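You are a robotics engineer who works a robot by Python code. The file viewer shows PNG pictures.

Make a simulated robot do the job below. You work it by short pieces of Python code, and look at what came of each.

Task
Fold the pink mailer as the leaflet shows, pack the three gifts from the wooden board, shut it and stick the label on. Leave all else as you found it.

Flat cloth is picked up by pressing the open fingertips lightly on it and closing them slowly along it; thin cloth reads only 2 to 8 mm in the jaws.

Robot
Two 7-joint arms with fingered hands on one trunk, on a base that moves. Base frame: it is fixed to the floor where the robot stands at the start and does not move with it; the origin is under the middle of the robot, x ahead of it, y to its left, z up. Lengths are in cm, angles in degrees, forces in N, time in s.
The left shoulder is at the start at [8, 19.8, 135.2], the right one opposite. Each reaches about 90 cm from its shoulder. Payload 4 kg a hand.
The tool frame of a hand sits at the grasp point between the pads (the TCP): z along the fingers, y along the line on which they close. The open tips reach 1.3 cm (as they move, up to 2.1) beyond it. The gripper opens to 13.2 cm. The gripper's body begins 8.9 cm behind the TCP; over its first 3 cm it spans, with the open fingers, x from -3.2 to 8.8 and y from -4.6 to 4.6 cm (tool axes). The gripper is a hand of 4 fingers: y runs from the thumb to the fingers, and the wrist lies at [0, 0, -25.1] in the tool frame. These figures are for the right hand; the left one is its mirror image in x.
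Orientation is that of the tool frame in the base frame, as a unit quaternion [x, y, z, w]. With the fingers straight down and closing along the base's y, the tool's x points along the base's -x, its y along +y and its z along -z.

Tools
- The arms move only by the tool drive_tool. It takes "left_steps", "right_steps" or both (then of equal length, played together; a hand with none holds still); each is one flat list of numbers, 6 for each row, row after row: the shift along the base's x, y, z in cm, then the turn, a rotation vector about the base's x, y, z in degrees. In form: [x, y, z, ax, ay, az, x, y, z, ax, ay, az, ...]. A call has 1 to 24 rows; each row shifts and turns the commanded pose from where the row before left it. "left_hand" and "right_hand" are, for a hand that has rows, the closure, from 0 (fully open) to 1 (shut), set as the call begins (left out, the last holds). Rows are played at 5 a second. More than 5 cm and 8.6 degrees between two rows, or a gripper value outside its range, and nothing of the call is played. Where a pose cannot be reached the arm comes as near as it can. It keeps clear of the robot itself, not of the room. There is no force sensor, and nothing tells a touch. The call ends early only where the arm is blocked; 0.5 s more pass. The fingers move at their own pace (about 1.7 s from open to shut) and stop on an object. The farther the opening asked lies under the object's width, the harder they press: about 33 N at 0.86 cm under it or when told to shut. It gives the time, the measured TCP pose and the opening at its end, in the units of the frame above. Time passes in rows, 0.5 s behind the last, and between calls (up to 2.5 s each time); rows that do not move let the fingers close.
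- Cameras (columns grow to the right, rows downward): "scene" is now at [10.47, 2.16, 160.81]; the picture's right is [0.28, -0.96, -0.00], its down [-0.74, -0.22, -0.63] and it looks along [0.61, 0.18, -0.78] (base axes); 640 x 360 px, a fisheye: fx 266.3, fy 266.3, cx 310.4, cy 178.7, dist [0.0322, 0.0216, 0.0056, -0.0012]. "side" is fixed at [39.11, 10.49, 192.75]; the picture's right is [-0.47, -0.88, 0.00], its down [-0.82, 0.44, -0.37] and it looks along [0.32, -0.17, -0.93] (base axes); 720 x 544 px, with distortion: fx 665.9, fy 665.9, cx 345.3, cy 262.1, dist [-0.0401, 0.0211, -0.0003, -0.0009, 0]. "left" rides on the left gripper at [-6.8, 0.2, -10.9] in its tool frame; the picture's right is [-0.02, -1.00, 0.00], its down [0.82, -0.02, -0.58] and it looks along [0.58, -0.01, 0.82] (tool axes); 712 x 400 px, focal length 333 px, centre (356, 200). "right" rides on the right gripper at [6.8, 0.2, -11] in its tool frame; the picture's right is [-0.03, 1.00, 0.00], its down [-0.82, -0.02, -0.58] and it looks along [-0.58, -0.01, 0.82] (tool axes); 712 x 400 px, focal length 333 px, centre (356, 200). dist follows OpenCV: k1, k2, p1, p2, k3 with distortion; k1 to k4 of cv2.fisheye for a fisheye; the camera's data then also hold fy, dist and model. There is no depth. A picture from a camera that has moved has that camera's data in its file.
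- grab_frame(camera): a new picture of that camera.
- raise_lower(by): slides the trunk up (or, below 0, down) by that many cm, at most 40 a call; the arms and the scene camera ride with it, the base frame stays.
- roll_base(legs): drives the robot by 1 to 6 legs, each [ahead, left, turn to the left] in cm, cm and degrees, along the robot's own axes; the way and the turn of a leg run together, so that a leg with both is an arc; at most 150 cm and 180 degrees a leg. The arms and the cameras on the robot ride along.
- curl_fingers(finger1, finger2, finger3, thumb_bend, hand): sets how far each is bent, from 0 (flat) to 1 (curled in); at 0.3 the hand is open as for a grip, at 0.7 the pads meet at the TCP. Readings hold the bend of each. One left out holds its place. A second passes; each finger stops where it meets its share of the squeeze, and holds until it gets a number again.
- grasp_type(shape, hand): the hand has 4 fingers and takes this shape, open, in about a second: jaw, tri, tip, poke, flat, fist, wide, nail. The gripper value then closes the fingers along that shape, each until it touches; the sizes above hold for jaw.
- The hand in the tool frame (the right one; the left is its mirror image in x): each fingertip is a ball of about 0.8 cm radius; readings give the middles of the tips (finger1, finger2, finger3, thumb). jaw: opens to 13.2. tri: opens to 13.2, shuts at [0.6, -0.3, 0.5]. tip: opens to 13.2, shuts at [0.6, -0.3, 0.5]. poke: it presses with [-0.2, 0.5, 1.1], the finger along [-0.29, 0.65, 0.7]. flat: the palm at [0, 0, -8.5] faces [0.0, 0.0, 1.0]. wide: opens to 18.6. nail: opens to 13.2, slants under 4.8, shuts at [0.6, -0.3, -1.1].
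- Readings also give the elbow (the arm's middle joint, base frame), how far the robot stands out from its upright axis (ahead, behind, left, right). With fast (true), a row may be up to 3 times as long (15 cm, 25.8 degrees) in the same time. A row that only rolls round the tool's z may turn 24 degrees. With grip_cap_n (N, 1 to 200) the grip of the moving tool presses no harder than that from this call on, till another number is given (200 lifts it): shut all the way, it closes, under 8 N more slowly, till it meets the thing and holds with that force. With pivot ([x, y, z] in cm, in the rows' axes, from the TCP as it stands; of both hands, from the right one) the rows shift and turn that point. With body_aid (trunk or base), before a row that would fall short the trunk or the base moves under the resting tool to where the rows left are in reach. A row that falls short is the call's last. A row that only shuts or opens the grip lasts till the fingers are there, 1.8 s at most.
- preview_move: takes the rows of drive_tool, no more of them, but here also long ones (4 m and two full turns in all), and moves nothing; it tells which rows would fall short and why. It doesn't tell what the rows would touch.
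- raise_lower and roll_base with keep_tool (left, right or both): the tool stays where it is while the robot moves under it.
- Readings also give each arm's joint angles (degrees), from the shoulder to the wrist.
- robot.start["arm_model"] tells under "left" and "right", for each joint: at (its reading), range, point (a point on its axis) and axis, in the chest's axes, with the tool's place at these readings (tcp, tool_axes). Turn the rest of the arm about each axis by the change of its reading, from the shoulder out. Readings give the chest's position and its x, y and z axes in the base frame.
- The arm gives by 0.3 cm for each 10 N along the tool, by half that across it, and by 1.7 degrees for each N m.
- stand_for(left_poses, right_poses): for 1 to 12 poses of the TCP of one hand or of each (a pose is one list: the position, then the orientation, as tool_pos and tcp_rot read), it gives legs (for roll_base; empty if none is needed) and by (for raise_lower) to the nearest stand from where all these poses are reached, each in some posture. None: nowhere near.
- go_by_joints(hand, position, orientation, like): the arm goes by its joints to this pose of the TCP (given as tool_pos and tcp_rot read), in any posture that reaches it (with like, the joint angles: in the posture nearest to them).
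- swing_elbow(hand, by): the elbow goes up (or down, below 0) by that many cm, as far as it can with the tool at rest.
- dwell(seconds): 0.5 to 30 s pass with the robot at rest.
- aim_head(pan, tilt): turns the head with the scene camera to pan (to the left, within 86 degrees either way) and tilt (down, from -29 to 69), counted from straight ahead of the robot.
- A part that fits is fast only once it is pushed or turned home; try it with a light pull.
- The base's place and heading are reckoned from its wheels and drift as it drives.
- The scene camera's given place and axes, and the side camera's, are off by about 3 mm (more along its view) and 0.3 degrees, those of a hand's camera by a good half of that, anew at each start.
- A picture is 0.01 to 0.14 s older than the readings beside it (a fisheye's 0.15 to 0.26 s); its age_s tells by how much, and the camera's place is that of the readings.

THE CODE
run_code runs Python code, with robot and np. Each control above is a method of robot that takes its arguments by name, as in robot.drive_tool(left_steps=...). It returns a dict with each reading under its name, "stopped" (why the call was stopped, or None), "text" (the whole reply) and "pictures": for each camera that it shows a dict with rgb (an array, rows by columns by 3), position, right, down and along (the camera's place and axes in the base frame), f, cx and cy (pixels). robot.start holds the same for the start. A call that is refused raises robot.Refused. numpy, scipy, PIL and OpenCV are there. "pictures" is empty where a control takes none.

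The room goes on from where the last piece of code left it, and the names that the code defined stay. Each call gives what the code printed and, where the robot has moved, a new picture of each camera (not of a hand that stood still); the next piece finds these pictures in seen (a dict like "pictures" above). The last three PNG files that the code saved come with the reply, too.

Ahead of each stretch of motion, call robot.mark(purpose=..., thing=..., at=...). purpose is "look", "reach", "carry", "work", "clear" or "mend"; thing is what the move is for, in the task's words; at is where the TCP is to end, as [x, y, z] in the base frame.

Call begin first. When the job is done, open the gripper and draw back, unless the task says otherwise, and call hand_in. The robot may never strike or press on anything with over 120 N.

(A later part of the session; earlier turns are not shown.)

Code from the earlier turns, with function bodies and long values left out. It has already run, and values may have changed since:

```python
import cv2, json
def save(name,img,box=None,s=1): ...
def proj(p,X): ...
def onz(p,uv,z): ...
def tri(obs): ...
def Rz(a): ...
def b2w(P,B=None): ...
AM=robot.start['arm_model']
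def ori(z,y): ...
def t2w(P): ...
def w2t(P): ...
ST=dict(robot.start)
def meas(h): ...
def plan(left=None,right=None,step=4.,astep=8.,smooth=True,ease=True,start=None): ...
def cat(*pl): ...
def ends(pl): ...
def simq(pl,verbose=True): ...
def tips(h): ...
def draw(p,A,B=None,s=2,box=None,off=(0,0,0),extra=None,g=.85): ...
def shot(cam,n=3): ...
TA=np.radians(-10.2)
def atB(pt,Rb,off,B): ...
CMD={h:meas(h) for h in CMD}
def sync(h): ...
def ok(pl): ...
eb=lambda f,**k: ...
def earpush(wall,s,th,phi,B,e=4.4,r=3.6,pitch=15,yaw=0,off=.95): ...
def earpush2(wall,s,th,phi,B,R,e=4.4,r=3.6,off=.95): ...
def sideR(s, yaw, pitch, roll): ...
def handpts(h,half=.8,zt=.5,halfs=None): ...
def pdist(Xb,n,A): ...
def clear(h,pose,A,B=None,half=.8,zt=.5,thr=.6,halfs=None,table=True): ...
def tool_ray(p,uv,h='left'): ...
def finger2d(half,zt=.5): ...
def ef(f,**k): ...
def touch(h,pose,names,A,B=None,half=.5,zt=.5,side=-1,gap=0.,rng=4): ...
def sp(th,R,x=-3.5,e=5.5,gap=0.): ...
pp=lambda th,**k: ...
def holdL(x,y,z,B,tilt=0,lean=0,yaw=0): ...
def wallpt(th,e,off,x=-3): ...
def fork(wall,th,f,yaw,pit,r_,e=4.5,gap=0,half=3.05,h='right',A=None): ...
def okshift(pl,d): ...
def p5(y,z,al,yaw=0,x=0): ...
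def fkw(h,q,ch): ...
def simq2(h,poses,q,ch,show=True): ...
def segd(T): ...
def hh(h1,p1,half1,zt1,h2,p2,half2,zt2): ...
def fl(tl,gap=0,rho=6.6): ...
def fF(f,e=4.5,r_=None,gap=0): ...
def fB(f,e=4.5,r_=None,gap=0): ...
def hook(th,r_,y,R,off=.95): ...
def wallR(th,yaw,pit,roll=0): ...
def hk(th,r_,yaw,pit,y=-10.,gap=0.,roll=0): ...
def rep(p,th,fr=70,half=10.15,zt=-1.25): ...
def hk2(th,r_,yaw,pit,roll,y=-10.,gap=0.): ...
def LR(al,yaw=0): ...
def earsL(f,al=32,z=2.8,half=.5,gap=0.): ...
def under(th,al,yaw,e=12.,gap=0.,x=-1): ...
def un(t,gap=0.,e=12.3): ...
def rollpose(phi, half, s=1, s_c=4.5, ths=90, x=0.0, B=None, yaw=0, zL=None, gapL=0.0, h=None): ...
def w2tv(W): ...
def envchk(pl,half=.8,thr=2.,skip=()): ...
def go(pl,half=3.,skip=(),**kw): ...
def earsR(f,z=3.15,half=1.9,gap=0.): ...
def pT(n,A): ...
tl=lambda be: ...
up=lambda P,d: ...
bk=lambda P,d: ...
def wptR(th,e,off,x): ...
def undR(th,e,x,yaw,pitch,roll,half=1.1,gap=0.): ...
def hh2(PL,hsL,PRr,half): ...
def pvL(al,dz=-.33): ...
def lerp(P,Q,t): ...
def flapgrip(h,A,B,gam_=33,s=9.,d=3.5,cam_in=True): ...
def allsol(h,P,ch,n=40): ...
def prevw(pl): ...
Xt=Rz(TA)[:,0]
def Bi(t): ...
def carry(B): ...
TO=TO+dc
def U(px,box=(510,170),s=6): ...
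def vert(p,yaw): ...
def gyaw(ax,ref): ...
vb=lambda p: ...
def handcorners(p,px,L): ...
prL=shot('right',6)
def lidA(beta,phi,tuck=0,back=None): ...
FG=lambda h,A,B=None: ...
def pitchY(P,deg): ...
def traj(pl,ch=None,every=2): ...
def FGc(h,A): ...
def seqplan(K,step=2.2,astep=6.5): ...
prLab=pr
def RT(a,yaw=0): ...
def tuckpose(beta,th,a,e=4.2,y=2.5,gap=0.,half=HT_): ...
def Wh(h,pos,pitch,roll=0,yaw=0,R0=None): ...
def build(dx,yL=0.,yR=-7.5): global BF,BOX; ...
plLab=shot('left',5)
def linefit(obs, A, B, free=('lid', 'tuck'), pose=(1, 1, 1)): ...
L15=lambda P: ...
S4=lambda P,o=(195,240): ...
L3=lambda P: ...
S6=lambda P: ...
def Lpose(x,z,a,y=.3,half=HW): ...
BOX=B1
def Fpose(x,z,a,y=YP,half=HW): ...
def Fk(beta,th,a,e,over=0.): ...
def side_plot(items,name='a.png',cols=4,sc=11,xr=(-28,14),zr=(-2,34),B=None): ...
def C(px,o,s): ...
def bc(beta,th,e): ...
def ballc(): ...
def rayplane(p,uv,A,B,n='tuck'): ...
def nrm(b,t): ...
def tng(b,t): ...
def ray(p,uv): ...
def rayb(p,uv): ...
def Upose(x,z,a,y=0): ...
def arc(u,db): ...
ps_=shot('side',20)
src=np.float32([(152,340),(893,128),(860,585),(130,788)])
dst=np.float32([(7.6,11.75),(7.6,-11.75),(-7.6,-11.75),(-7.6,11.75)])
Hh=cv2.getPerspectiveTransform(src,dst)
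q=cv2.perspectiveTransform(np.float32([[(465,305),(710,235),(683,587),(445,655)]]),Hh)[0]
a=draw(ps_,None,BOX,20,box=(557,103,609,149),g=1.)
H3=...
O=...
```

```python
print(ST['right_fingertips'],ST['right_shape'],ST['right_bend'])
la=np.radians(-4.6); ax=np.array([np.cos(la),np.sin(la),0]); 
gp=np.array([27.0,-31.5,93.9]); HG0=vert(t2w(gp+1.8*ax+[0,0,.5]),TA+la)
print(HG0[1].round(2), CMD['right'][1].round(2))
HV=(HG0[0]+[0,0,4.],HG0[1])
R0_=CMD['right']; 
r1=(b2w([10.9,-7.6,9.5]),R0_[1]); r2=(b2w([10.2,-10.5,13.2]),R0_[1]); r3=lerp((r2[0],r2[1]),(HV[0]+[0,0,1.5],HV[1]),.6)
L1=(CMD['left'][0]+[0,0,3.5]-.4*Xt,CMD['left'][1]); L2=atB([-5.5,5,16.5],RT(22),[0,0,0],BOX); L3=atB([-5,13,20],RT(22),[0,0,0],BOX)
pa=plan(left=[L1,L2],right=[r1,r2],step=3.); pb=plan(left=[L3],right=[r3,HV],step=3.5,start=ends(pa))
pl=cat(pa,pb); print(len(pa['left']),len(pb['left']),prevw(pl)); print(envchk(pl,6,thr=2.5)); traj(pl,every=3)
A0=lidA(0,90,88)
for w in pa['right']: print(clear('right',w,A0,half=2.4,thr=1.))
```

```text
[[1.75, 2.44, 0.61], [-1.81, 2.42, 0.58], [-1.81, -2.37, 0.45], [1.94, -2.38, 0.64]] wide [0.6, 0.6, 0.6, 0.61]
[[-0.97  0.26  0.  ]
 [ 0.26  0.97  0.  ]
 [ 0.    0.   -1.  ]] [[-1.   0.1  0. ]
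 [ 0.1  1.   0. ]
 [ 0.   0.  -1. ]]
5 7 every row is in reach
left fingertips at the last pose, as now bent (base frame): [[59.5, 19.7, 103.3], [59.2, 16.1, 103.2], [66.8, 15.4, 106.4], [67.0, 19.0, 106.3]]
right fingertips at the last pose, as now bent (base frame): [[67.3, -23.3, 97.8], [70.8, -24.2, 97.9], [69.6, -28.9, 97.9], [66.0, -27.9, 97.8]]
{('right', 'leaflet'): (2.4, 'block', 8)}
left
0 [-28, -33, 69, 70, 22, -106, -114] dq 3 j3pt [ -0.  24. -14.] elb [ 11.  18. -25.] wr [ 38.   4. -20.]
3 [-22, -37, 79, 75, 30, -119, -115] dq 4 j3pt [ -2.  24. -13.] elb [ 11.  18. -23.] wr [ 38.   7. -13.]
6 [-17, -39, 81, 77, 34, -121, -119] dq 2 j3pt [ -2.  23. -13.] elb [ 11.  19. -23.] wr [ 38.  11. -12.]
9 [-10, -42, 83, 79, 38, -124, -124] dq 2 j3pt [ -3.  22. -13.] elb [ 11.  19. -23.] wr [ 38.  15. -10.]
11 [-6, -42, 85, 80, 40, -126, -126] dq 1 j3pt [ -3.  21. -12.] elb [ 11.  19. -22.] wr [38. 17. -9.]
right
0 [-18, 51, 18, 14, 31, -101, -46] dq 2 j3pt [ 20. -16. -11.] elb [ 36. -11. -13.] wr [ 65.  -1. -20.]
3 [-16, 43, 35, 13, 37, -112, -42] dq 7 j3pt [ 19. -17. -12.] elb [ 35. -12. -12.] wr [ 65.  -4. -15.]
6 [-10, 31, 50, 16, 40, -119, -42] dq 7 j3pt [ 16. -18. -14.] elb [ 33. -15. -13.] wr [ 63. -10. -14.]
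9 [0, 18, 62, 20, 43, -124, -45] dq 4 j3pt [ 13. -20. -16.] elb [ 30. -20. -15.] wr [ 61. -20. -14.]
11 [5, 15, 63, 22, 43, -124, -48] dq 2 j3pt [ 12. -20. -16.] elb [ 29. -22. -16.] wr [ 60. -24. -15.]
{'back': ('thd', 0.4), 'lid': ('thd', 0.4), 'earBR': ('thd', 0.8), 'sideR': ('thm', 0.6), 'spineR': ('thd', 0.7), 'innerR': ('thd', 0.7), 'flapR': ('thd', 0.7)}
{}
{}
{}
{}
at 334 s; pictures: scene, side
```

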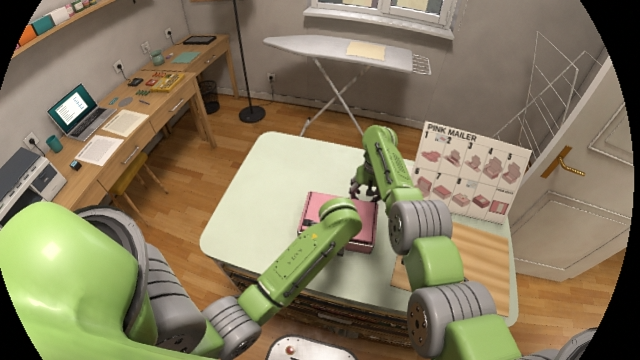

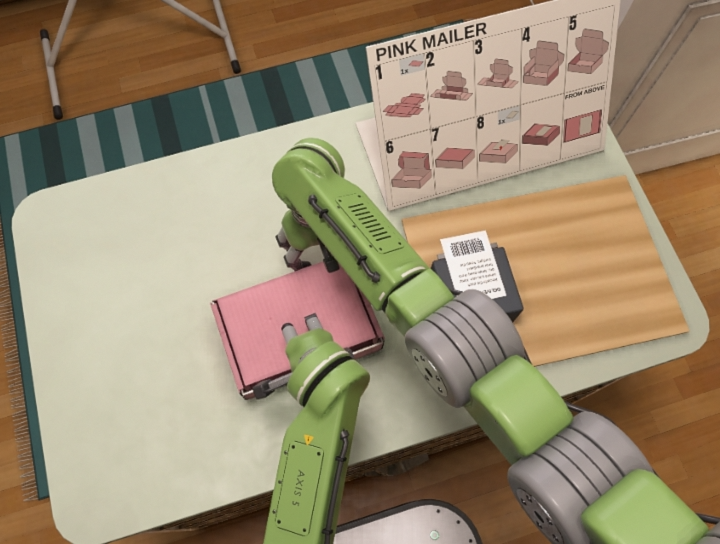

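```python
L2=atB([-4.5,4.5,16.],RT(21),[0,0,0],BOX); L3=atB([1.,14,20],RT(18),[0,0,0],BOX)
pa=plan(left=[L1,L2],right=[r1,r2],step=3.); pb=plan(left=[L3],right=[r3,HV],step=3.5,start=ends(pa))
pl=cat(pa,pb); traj({'left':pl['left']},every=4)
print([hh('left',a,6,.5,'right',b,4,.5)[2] for a,b in zip(pl['left'],pl['right'])])
robot.mark(purpose='clear',thing='lid of the pink mailer',at=L2[0].round(1).tolist())
r=go(pa,half=4,left_hand=.1)
robot.mark(purpose='reach',thing='label',at=HV[0].round(1).tolist())
r=go(pb,half=6,right_hand=1-9.8/18.6)
pl_=shot('left'); ps_=shot('side'); pr_=shot('right'); print(ST['right_fingertips'])
save('a.png',draw(pr_,None,BOX,1.6)); save('b.png',draw(ps_,None,BOX,5,box=(195,250,400,420)));  save('c.png',draw(pl_,A0,BOX,1.5))
```

```text
left
0 [-28, -33, 69, 70, 22, -106, -114] dq 3 j3pt [ -0.  24. -14.] elb [ 11.  18. -25.] wr [ 38.   4. -20.]
4 [-20, -34, 79, 72, 32, -120, -117] dq 2 j3pt [ -1.  23. -14.] elb [ 13.  18. -23.] wr [ 40.   8. -13.]
8 [-9, -29, 82, 67, 39, -125, -124] dq 3 j3pt [ -0.  21. -15.] elb [ 15.  19. -22.] wr [ 43.  14. -10.]
11 [-2, -23, 83, 61, 44, -129, -127] dq 1 j3pt [  1.  20. -15.] elb [ 18.  19. -21.] wr [46. 18. -8.]
[5.6, 5.8, 6.9, 7.9, 8.5, 9.8, 13.4, 17.7, 22.4, 26.3, 30.3, 32.4]
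left box [-4.55  4.59 15.87] err [-0.05  0.09 -0.13] [-0.  -0.1 -0.3] w 11.91 q [-20, -34, 77, 74, 32, -120, -117] elb [29.0, 24.0, 114.0]
right box [ 10.11 -10.6   12.89] err [-0.09 -0.1  -0.31] [0.1 0.  0. ] w 3.03 q [-15, 39, 41, 14, 38, -114, -42] elb [46.0, -10.0, 126.0]
left box [ 0.76 13.88 19.94] err [-0.24 -0.12 -0.06] [-0.1 -0.3 -0.4] w 11.91 q [-2, -23, 81, 64, 44, -129, -127] elb [35.0, 24.0, 117.0]
right box [  3.47 -29.59  12.35] err [-0.06  0.24 -0.2 ] [ 0.2 -0.1  0.1] w 9.77 q [6, 13, 64, 23, 44, -124, -48] elb [38.0, -17.0, 122.0]
[[1.85, 5.74, 0.52], [-1.85, 5.58, 0.56], [-1.74, -5.72, 0.56], [1.89, -5.75, 0.59]]
at 337 s; pictures: scene, right, left, side, a.png, b.png, c.png
```

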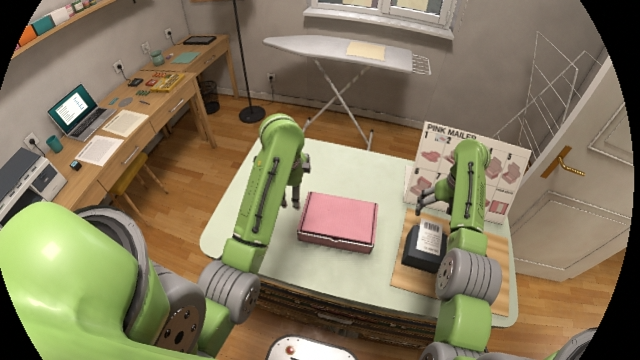

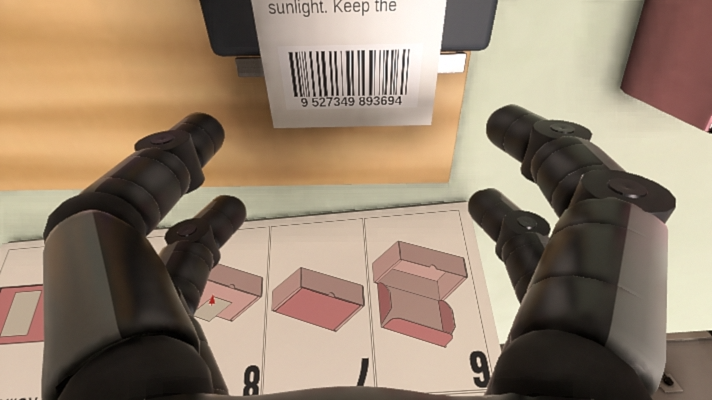

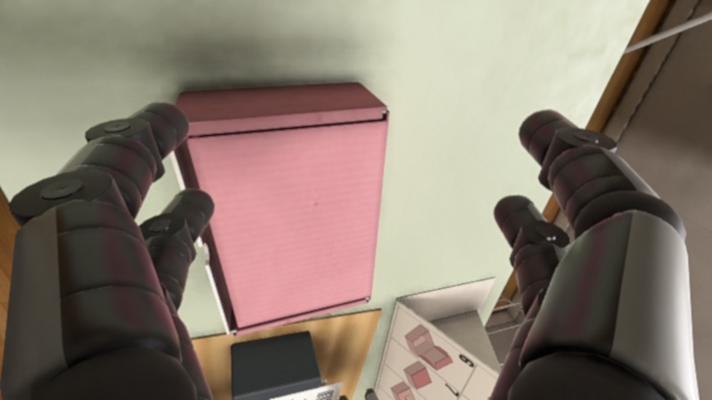

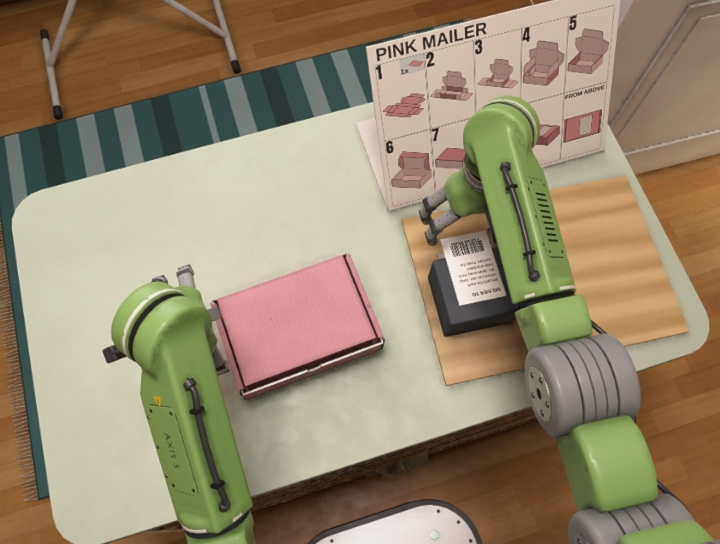

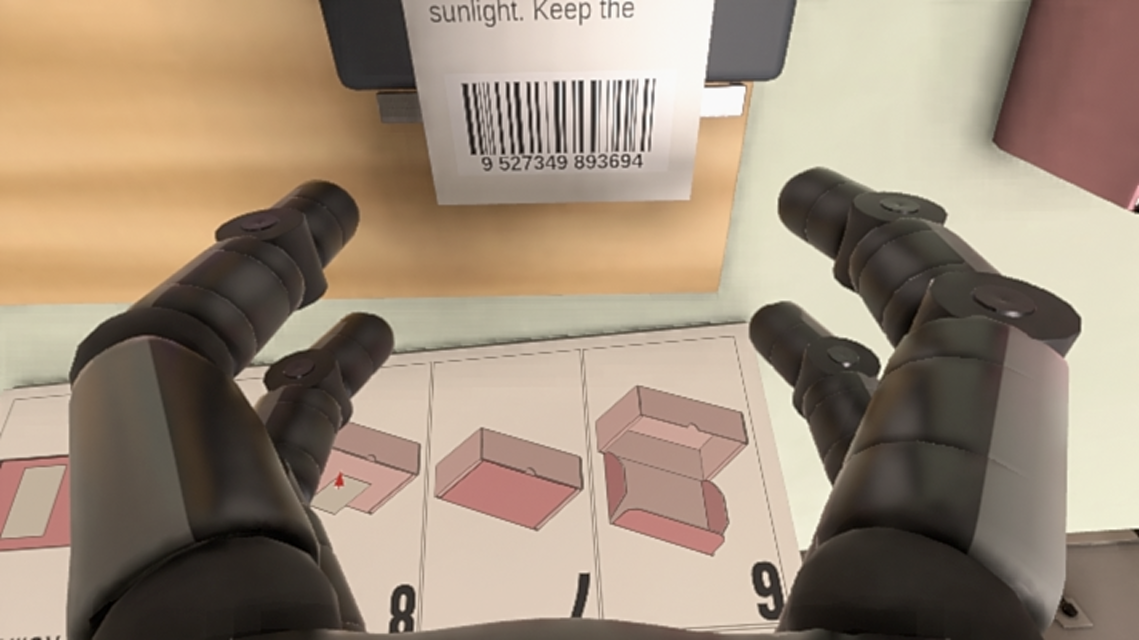

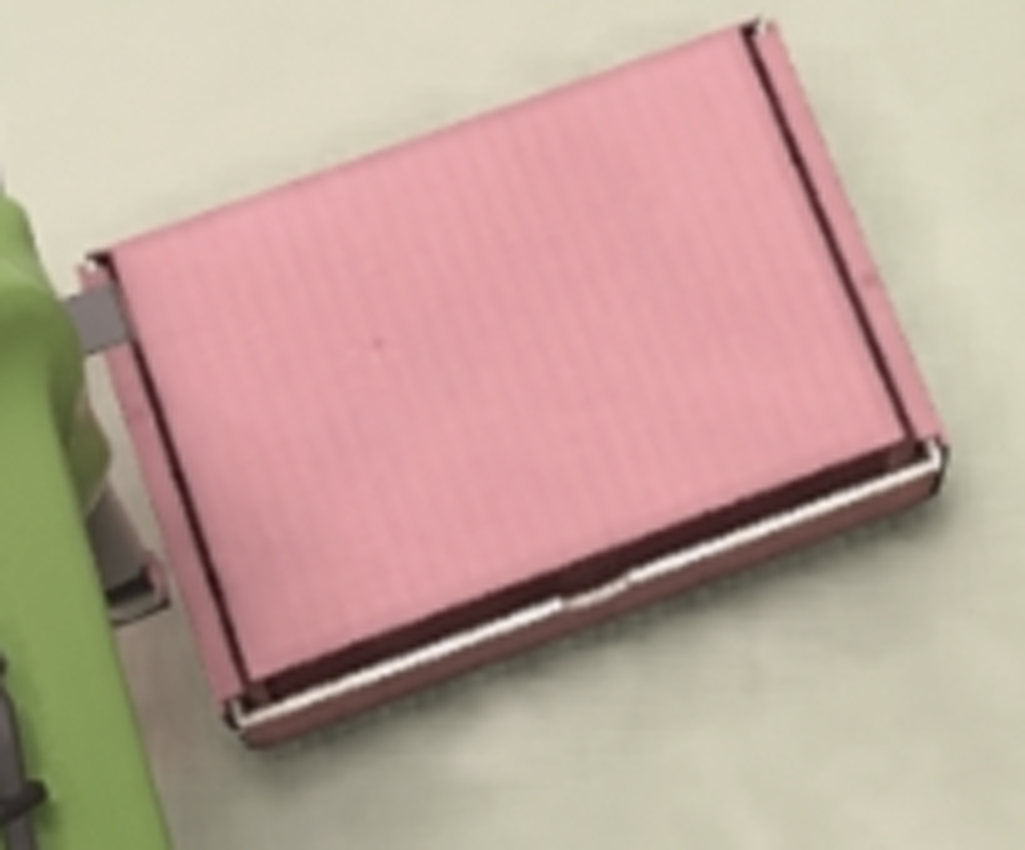

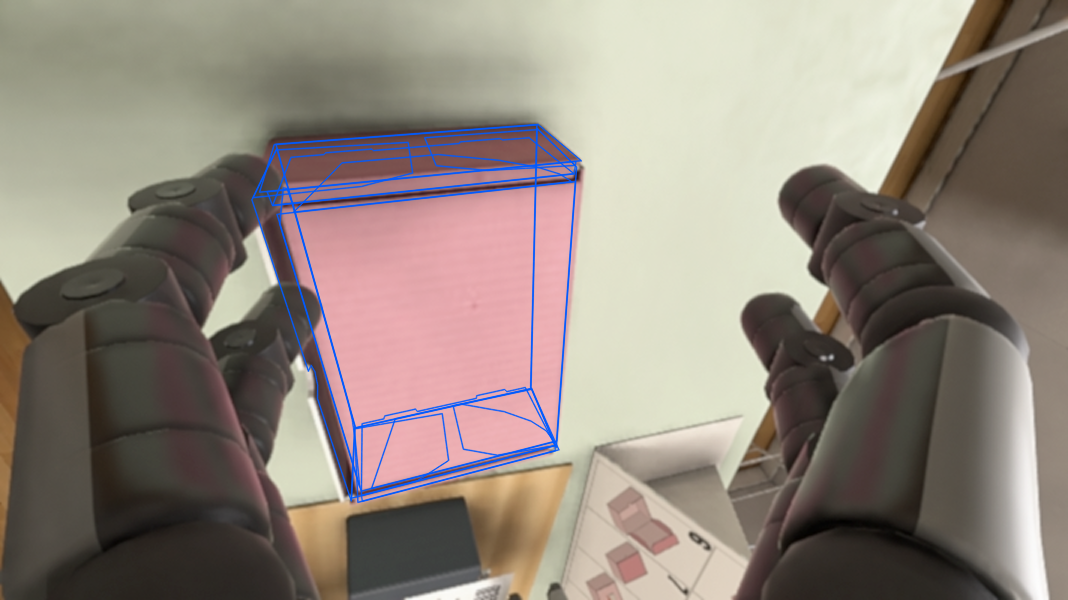

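```python
pr_=shot('right',5); prH=pr_
save('a.png',draw(pr_,None,BOX,4,box=(220,0,490,150),g=1.))
FR=C((438,205),(0,0),1.6); FL=C((691,199),(0,0),1.6)
for z in(93.8,94.05,94.3):
    a,b=w2t(onz(pr_,FR,z)[0]),w2t(onz(pr_,FL,z)[0]); print(z,a.round(2),b.round(2),np.linalg.norm(a-b).round(2))
print('side width',np.linalg.norm(onz(ps_,C((176,205),(415,210),7),94.05)-onz(ps_,C((494,142),(415,210),7),94.05)))
for k,uv in(('FR',FR),('FL',FL)):
    for sel in([0],[1],[0,1],[2]):
        X,e=tri([(pr_,uv)]+[O[k][i] for i in sel]); print(k,sel,w2t(X).round(2),[x.tolist() for x in e])
for q in[(381,123),(420,123),(744,115),(402,0),(714,0)]: print(w2t(onz(pr_,C(q,(0,0),1.6),94.05)[0]).round(2))
print(w2t(tips('right')).round(2))
```

```text
93.8 [ 27.99 -35.6   93.8 ] [ 28.6  -27.93  93.8 ] 7.69
94.05 [ 27.89 -35.52  94.05] [ 28.49 -27.98  94.05] 7.57
94.3 [ 27.79 -35.45  94.3 ] [ 28.38 -28.03  94.3 ] 7.44
side width 7.697975828526124
FR [0] [ 27.97 -35.53  93.86] [[1.1, 0.1], [-0.6, 0.0]]
FR [1] [ 27.97 -35.52  93.97] [[0.8, 0.9], [-1.0, -0.5]]
FR [0, 1] [ 27.97 -35.51  93.92] [[1.3, 0.6], [-0.6, 0.7], [-0.6, -1.1]]
FR [2] [ 27.79 -35.43  94.38] [[0.2, 0.7], [-0.3, 0.0]]
FL [0] [ 28.6  -27.9   93.84] [[0.8, 0.2], [-0.4, -0.2]]
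FL [1] [ 28.65 -27.9   93.85] [[0.9, 1.2], [-0.9, -0.8]]
FL [0, 1] [ 28.65 -27.89  93.85] [[1.1, 1.1], [-0.2, 0.1], [-0.7, -0.9]]
FL [2] [ 28.52 -28.    94.21] [[0.2, 1.9], [-0.7, 0.0]]
[ 25.39 -36.49  94.05]
[ 25.5  -35.43  94.05]
[ 26.21 -26.61  94.05]
[ 22.62 -35.09  94.05]
[ 23.41 -27.57  94.05]
[[ 27.32 -25.54  97.7 ]
 [ 31.   -25.99  97.67]
 [ 30.   -37.25  97.62]
 [ 26.38 -36.99  97.58]]
at 337 s; pictures: a.png
```

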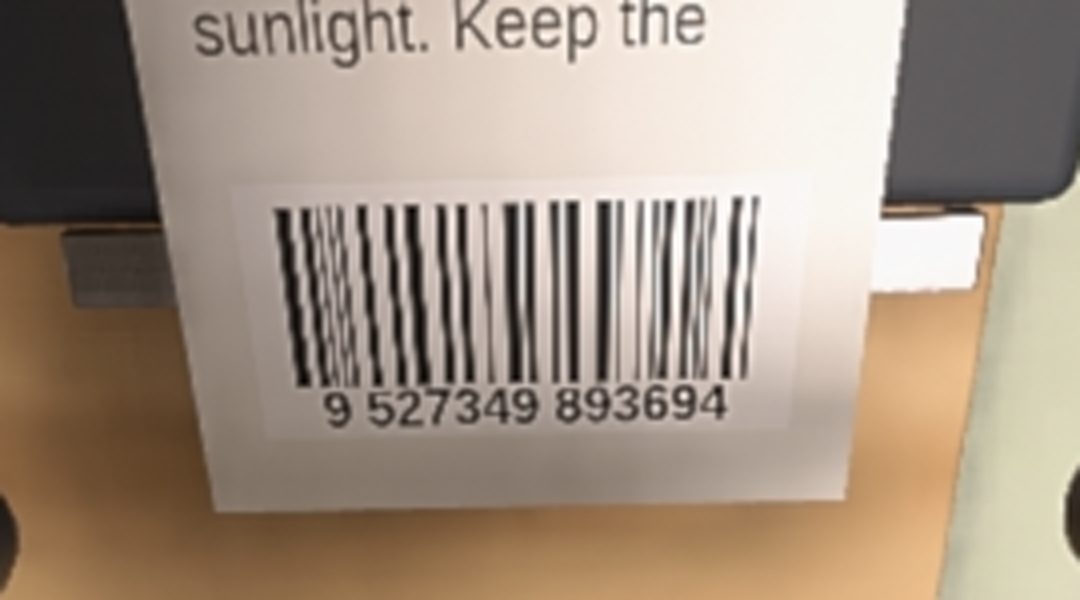

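```python
def drawtips(p,h,box,s,g=.9,extra=None):
    im=draw(p,None,BOX,s,box=box,g=g,extra=extra)
    for t in tips(h):
        u=(proj(p,t[None])[0]-box[:2]+.5)*s-.5; d=(t-p['position'])@p['along']; cv2.circle(im,tuple(u.astype(int)),int(.8*333/d*s),(0,255,0),1)
    return im
gp=np.array([28.25,-31.75,93.9])-1.15*ax+[0,0,-.2]; HG0=vert(t2w(gp+1.8*ax+[0,0,.55]),TA+la)
p,R=meas('right'); print((HG0[0]-p).round(2),(p-CMD['right'][0]).round(2))
tgt=(HG0[0]-t2w([0,.1,0])+t2w([0,0,0]),HG0[1])
robot.mark(purpose='reach',thing='label',at=HG0[0].round(1).tolist())
r=go(plan(right=[(tgt[0]+[0,0,1.5],tgt[1]),tgt],step=1.5),half=5.7,skip=('printer',))
pr_=shot('right',5); pl_=shot('left',5); print(w2t(tips('right')).round(2))
save('a.png',drawtips(pr_,'right',(130,0,590,260),2.5))
pc_=shot('scene',6); save('b.png',draw(pc_,None,BOX,9,box=(395,190,475,280)))
```

```text
[ 0.11 -0.42 -3.95] [-0.04  0.24 -0.2 ]
right box [  3.45 -30.12   8.48] err [-0.16 -0.03  0.08] [ 0.2 -0.   0.1] w 9.77 q [6, 14, 58, 24, 40, -117, -52] elb [38.0, -18.0, 120.0]
[[ 27.35 -26.08  93.83]
 [ 31.02 -26.53  93.79]
 [ 30.03 -37.78  93.75]
 [ 26.4  -37.53  93.72]]
at 338 s; pictures: scene, right, side, a.png, b.png
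```

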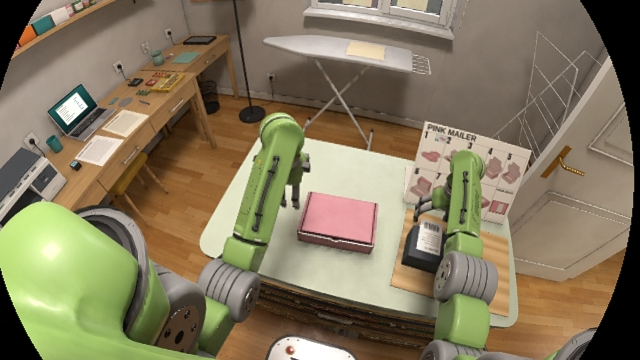

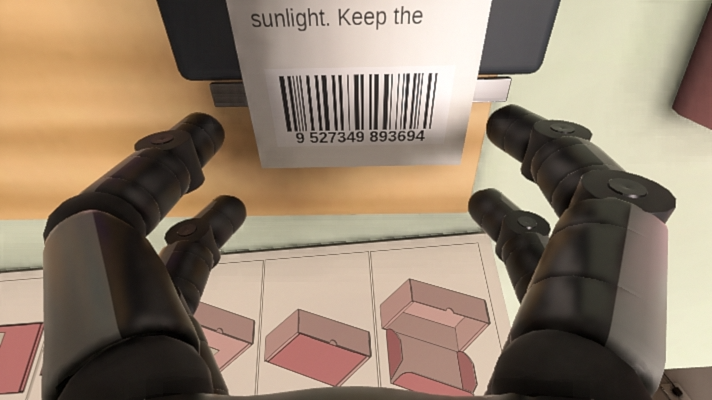

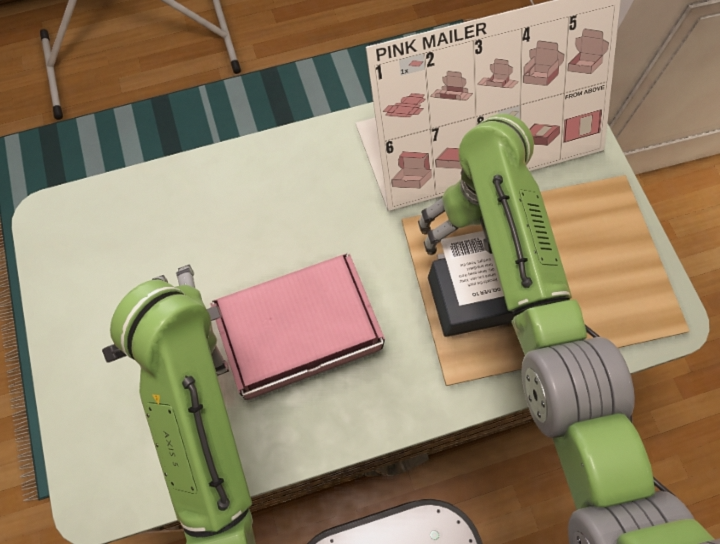

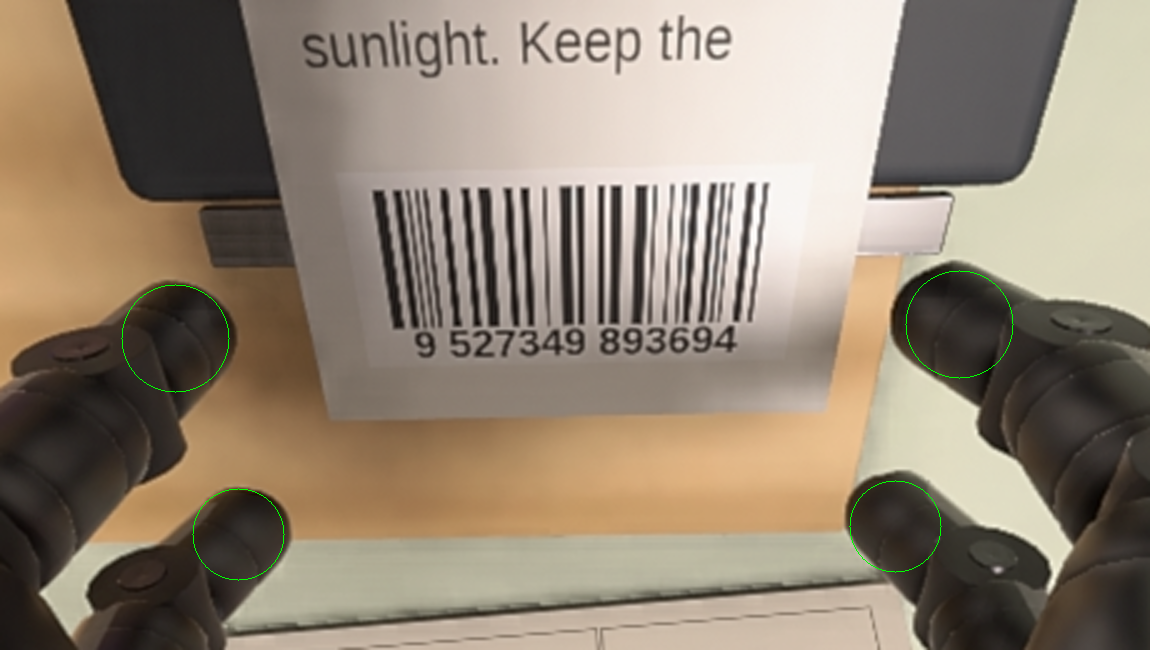

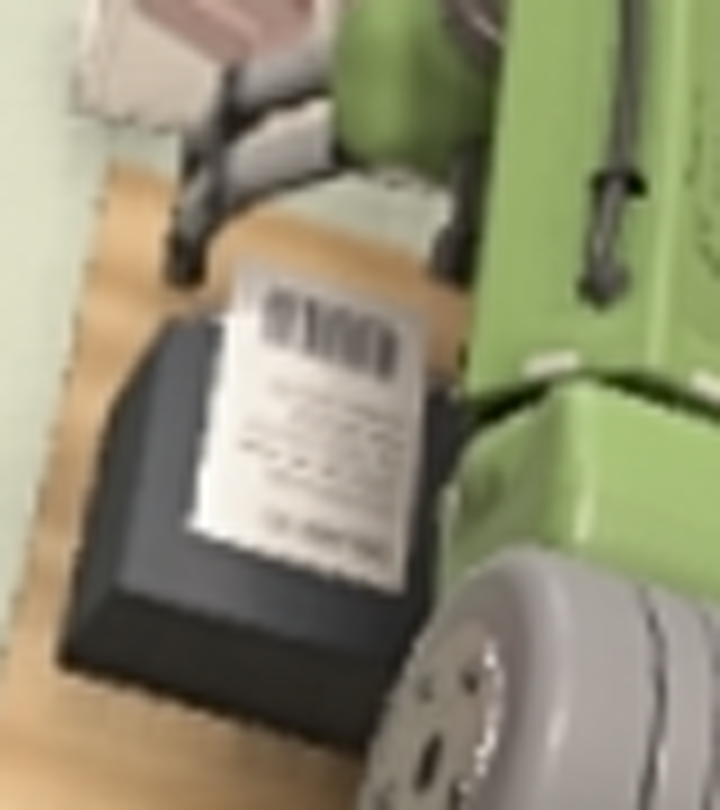

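```python
FR2,FL2=C([(329,420),(827,410)],(130,0),2.5); FR1,FL1=C([(215,511),(845,499)],(220,0),4)
for a,b in((FR1,FR2),(FL1,FL2)):
    X,e=tri([(prH,a),(pr_,b)]); print(w2t(X).round(2),[x.tolist() for x in e])
for z in(93.7,93.9,94.1):
    a,b=w2t(onz(pr_,FR2,z)[0]),w2t(onz(pr_,FL2,z)[0]); a1,b1=w2t(onz(prH,FR1,z)[0]),w2t(onz(prH,FL1,z)[0]); print(z,a.round(2),b.round(2),np.linalg.norm(a-b).round(2),np.linalg.norm(a1-b1).round(2),((a1+b1)/2).round(2),((a+b)/2).round(2))
```

```text
[ 27.95 -35.6   93.81] [[-0.1, -0.1], [0.2, 0.1]]
[ 28.48 -27.98  94.05] [[0.8, -0.6], [-0.9, 0.7]]
93.7 [ 28.01 -35.65  93.7 ] [ 28.65 -27.84  93.7 ] 7.83 7.71 [ 28.33 -31.79  93.7 ] [ 28.33 -31.75  93.7 ]
93.9 [ 27.9  -35.58  93.9 ] [ 28.54 -27.9   93.9 ] 7.7 7.61 [ 28.24 -31.78  93.9 ] [ 28.22 -31.74  93.9 ]
94.1 [ 27.79 -35.5   94.1 ] [ 28.42 -27.97  94.1 ] 7.56 7.51 [ 28.16 -31.77  94.1 ] [ 28.1  -31.73  94.1 ]
at 338 s; pictures: none, as the robot has not moved
```

```python
dT=lambda d: t2w(d)-t2w([0,0,0])
tg=(CMD['right'][0]+dT([.25,.22,0]),CMD['right'][1])
robot.mark(purpose='reach',thing='label',at=tg[0].round(1).tolist())
r=go({'right':[tg]*5},half=5,skip=('printer',),right_hand=1-6.9/18.6,grip_cap_n=7.5)
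pr_=shot('right',5); print(w2t(tips('right')).round(2),ST['right_fingertips'])
save('a.png',drawtips(pr_,'right',(130,0,590,260),2.5))
```

```text
right box [  3.62 -29.87   8.5 ] err [-0.25  0.03  0.1 ] [ 0.2 -0.   0.1] w 6.49 q [6, 15, 57, 24, 40, -117, -52] elb [38.0, -18.0, 120.0]
[[ 27.37 -27.74  93.81]
 [ 31.07 -27.93  93.75]
 [ 30.36 -35.54  93.88]
 [ 26.65 -35.86  93.88]] [[1.83, 3.8, 0.56], [-1.88, 3.9, 0.61], [-1.77, -3.74, 0.45], [1.91, -4.35, 0.45]]
at 339 s; pictures: scene, right, side, a.png
```

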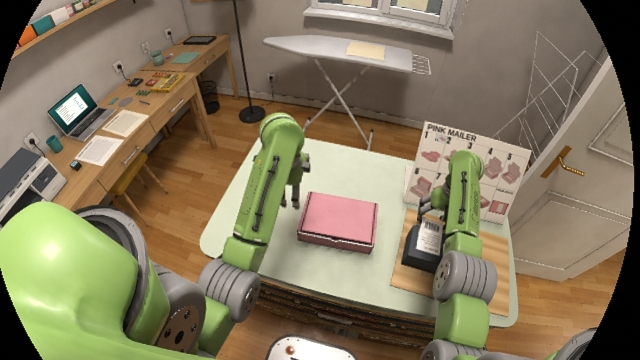

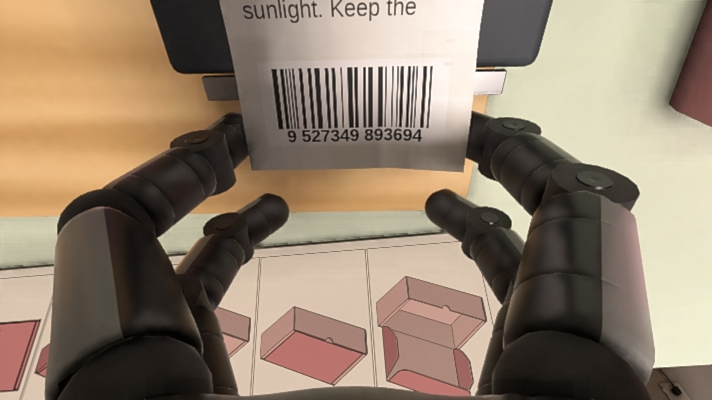

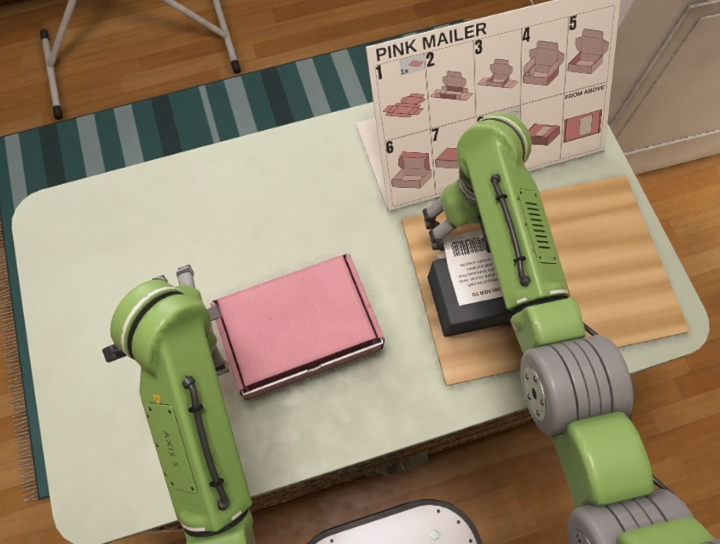

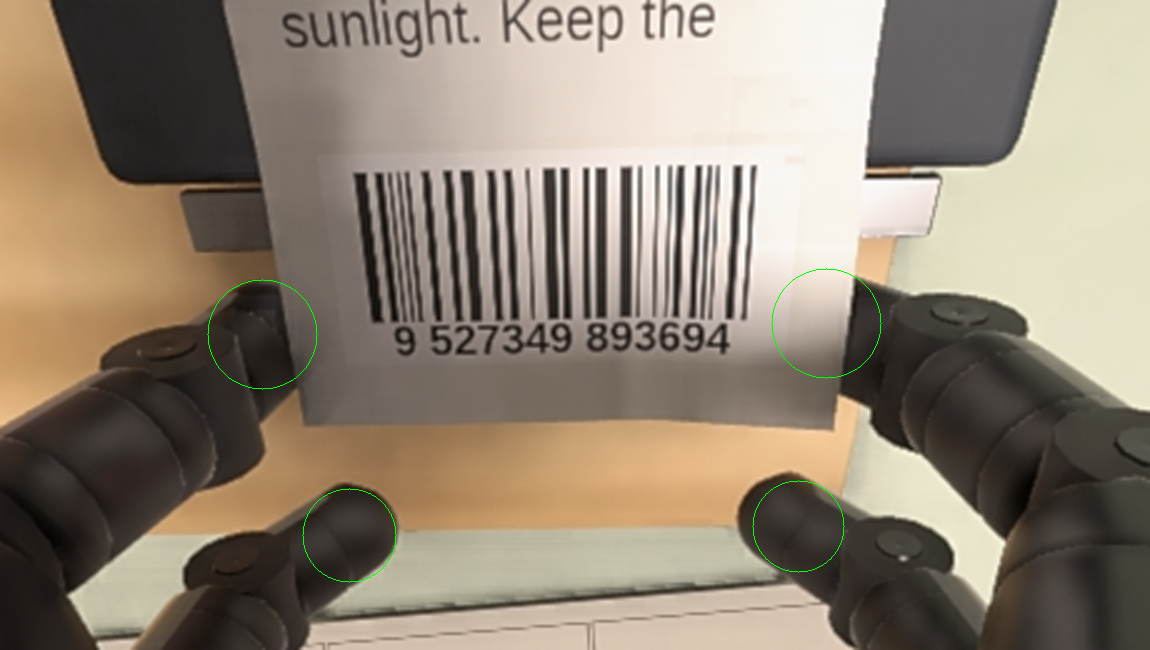

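```python
save('a.png',draw(pr_,None,BOX,4,box=(210,0,500,190),g=.7))
def RP(a,yawT,s):  # jaw along the label's axis; s=+1: tool y away from the robot (camera left), s=-1: camera right
    a=np.radians(a); return Rz(yawT)@ori([np.sin(a),0,-np.cos(a)],s*np.array([np.cos(a),0,np.sin(a)]))
def PP(ptT,a,yawT,s): R=RP(a,yawT,s); return (t2w(ptT)-R@[0,0,.55],R)
cl=np.array([28.23,-31.75,0]); mid=lambda back,z: cl-back*ax+[0,0,z]
print(ST["right joints allow a turn about the tool's z of"],AM['right']['lo'],AM['right']['hi'])
for s in(1,-1):
  for a in(-18,-12):
    P1=PP(mid(2.15,94.6),a,TA+la,s); up1=(CMD['right'][0]+[0,0,3.5],CMD['right'][1]); P0=(P1[0]+[0,0,3.2],P1[1])
    pl=plan(right=[up1,P0,P1],step=3); print(s,a,len(pl['right']),prevw(pl)[:300]); simq(pl)
    Pb=PP(w2t(b2w([4.5,-2.2,8.6])),a,BOX[1],s); pl2=plan(right=[(P1[0]+[0,0,12],P1[1]),(Pb[0]+[0,0,10],Pb[1]),Pb],step=4,start=ends(pl)); simq(cat(pl,pl2)); print(prevw(cat(pl,pl2))[:250])
```

```text
[230.0, -130.0] [-107.  -66.  -26.    2. -164. -164. -172.] [107. 124.  95. 147. 164. 164. 172.]
1 -18 15 every row is in reach
right fingertips at the last pose, as now bent (base frame): [[69.7, -24.7, 93.5], [68.8, -28.2, 93.4], [61.7, -26.3, 95.8], [62.3, -22.7, 95.9]]
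right n 15 ikerr 0.02 end [   5.   37.   43.    6.   46. -129.   46.] min [   3.   16.   43.    3.   40. -134.  -50.] max [   5.   37.   61.   23.   49. -119.   47.]
right n 29 ikerr 0.90 end [ -22.   79.  -17.   14.   41. -112.   53.] min [ -22.   16.  -17.    3.   40. -158.  -50.] max [   5.   79.   61.   23.   69. -112.   76.]
right hand would fall short: row 23, 24 (row 23: the arm is stretched; short by 0.8 cm and 0.0 degrees; the last pose is in reach with the trunk moved by -5.0 cm; with body_aid the robot looks for a place from which the rows are in reach)
right finge
1 -12 15 every row is in reach
right fingertips at the last pose, as now bent (base frame): [[69.8, -24.8, 93.9], [68.9, -28.2, 93.8], [61.6, -26.3, 95.4], [62.2, -22.6, 95.5]]
right n 15 ikerr 0.02 end [   5.   25.   57.    5.   43. -124.   42.] min [   4.   16.   57.    3.   40. -129.  -50.] max [   5.   25.   66.   23.   46. -119.   44.]
right n 29 ikerr 0.02 end [ -23.   52.   17.   16.   45. -120.   59.] min [ -23.   16.   17.    3.   40. -149.  -50.] max [   5.   52.   70.   23.   61. -119.   71.]
every row is in reach
right fingertips at the last pose, as now bent (base frame): [[75.9, 2.8, 93.7], [75.5, -0.8, 93.7], [68.0, -0.1, 95.3], [68.0, 3.6, 95.4]]
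-1 -18 15 every row is in reach
right fingertips at the last pose, as now bent (base frame): [[61.8, -26.4, 95.8], [62.7, -22.9, 95.7], [69.8, -24.7, 93.4], [69.2, -28.4, 93.3]]
right n 15 ikerr 0.02 end [   5.   35.   33.   23.   55. -141. -126.] min [   5.   16.   33.   19.   40. -146. -126.] max [   7.   35.   61.   23.   59. -119.  -50.]
right n 29 ikerr 0.90 end [ -22.   79.  -17.   14.   41. -112. -127.] min [ -22.   16.  -17.    3.   40. -159. -127.] max [   7.   79.   61.   23.   69. -112.  -50.]
right hand would fall short: row 23, 24 (row 23: the arm is stretched; short by 1.0 cm and 0.0 degrees; the last pose is in reach with the trunk moved by -5.0 cm; with body_aid the robot looks for a place from which the rows are in reach)
right finge
-1 -12 15 every row is in reach
right fingertips at the last pose, as now bent (base frame): [[61.7, -26.3, 95.4], [62.6, -22.8, 95.4], [69.9, -24.8, 93.8], [69.3, -28.4, 93.7]]
right n 15 ikerr 0.02 end [   5.   25.   43.   29.   53. -139. -128.] min [   5.   16.   43.   22.   40. -144. -128.] max [   6.   25.   61.   29.   57. -119.  -50.]
right n 29 ikerr 0.02 end [ -23.   52.   13.   23.   47. -123. -119.] min [ -23.   16.   13.   11.   40. -158. -128.] max [   6.   52.   66.   29.   68. -119.  -50.]
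every row is in reach
right fingertips at the last pose, as now bent (base frame): [[68.1, -0.1, 95.3], [68.4, 3.5, 95.2], [76.0, 2.8, 93.7], [76.0, -1.0, 93.6]]
at 339 s; pictures: scene, side, a.png
```

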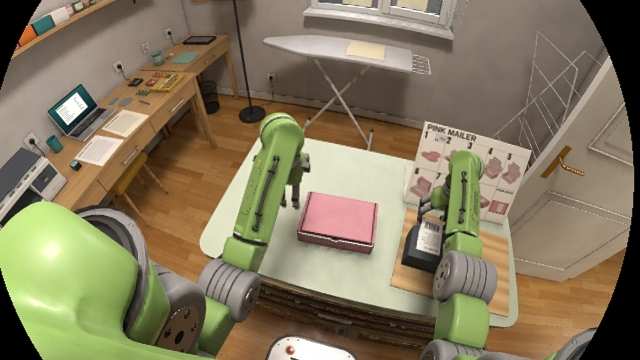

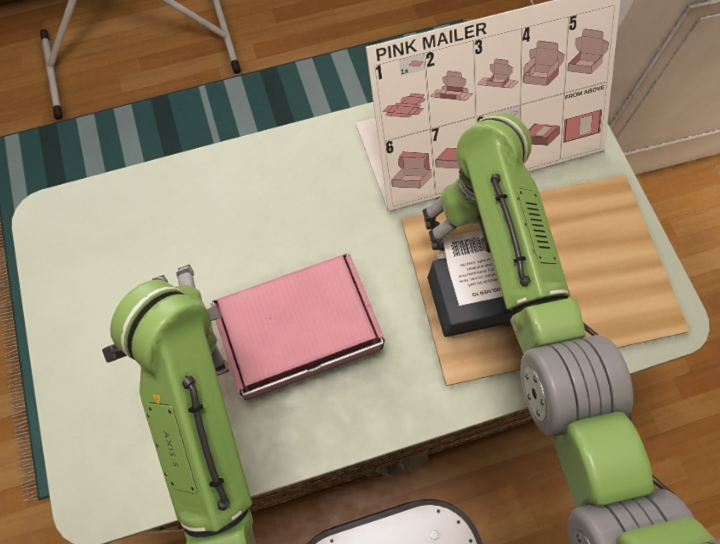

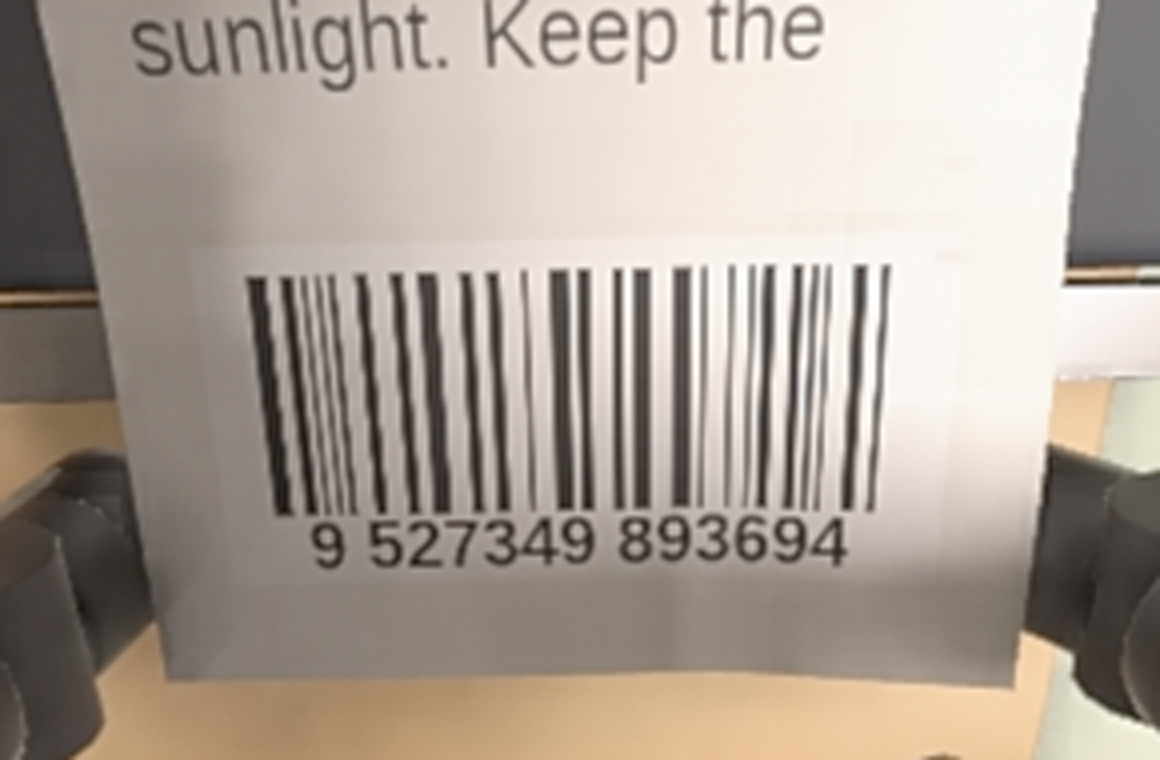

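```python
aP=-18; YL=TA+la
P1=PP(mid(2.05,94.65),aP,YL,-1); up1=(CMD['right'][0]+[0,0,3.2],CMD['right'][1]); P0=(P1[0]+[0,0,3.0],P1[1])
pl=cat({'right':[CMD['right']]},plan(right=[up1,P0,P1],step=3))
for p,R in pl['right']:
    P,Rr,N=handpts('right',5.2,.55); T=w2tv(p+P@R.T); m=(T[:,0]<29.3)&(np.abs(T[:,1]+31.3)<7); print(round((T[m,2]-Rr[m]).min(),1),end=' ')
print(envchk(pl,5.2,thr=2.,skip=('printer',)))
traj(pl,every=3)
robot.mark(purpose='mend',thing='label',at=P1[0].round(1).tolist())
r=go(pl,half=5.2,skip=('printer',),right_hand=1-8.8/18.6)
pr_=shot('right',5); print(w2t(tips('right')).round(2),ST['right_fingertips'])
save('a.png',drawtips(pr_,'right',(100,0,640,340),2.2))
```

```text
92.9 94.3 96.1 96.2 96.2 96.2 96.1 97.3 97.5 97.7 97.9 98.0 98.2 98.4 96.9 95.4 {}
right
0 [5, 16, 56, 23, 39, -117, -52] dq 1 j3pt [ 12. -20. -16.] elb [ 29. -22. -18.] wr [ 60. -24. -19.]
3 [6, 18, 59, 21, 45, -124, -58] dq 7 j3pt [ 13. -20. -16.] elb [ 30. -22. -16.] wr [ 61. -25. -16.]
6 [7, 23, 55, 20, 51, -131, -78] dq 6 j3pt [ 14. -21. -15.] elb [ 31. -23. -16.] wr [ 62. -26. -15.]
9 [7, 27, 50, 19, 55, -137, -96] dq 6 j3pt [ 15. -21. -15.] elb [ 33. -23. -15.] wr [ 63. -26. -16.]
12 [6, 32, 44, 19, 58, -144, -113] dq 6 j3pt [ 17. -21. -14.] elb [ 34. -22. -15.] wr [ 64. -26. -16.]
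15 [5, 36, 33, 23, 54, -141, -126] dq 4 j3pt [ 18. -21. -14.] elb [ 35. -22. -16.] wr [ 65. -25. -19.]
right box [  1.   -29.76   9.29] err [-0.1  -0.18 -0.03] [ 0.2  0.3 -0.2] w 8.48 q [6, 35, 35, 22, 55, -142, -126] elb [44.0, -19.0, 122.0]
[[ 21.03 -33.19  96.3 ]
 [ 21.31 -29.58  96.26]
 [ 31.13 -30.41  93.06]
 [ 30.87 -34.07  93.05]] [[1.83, 5.21, 0.5], [-1.79, 5.22, 0.55], [-1.78, -5.14, 0.49], [1.89, -5.19, 0.48]]
at 344 s; pictures: scene, right, side, a.png
```

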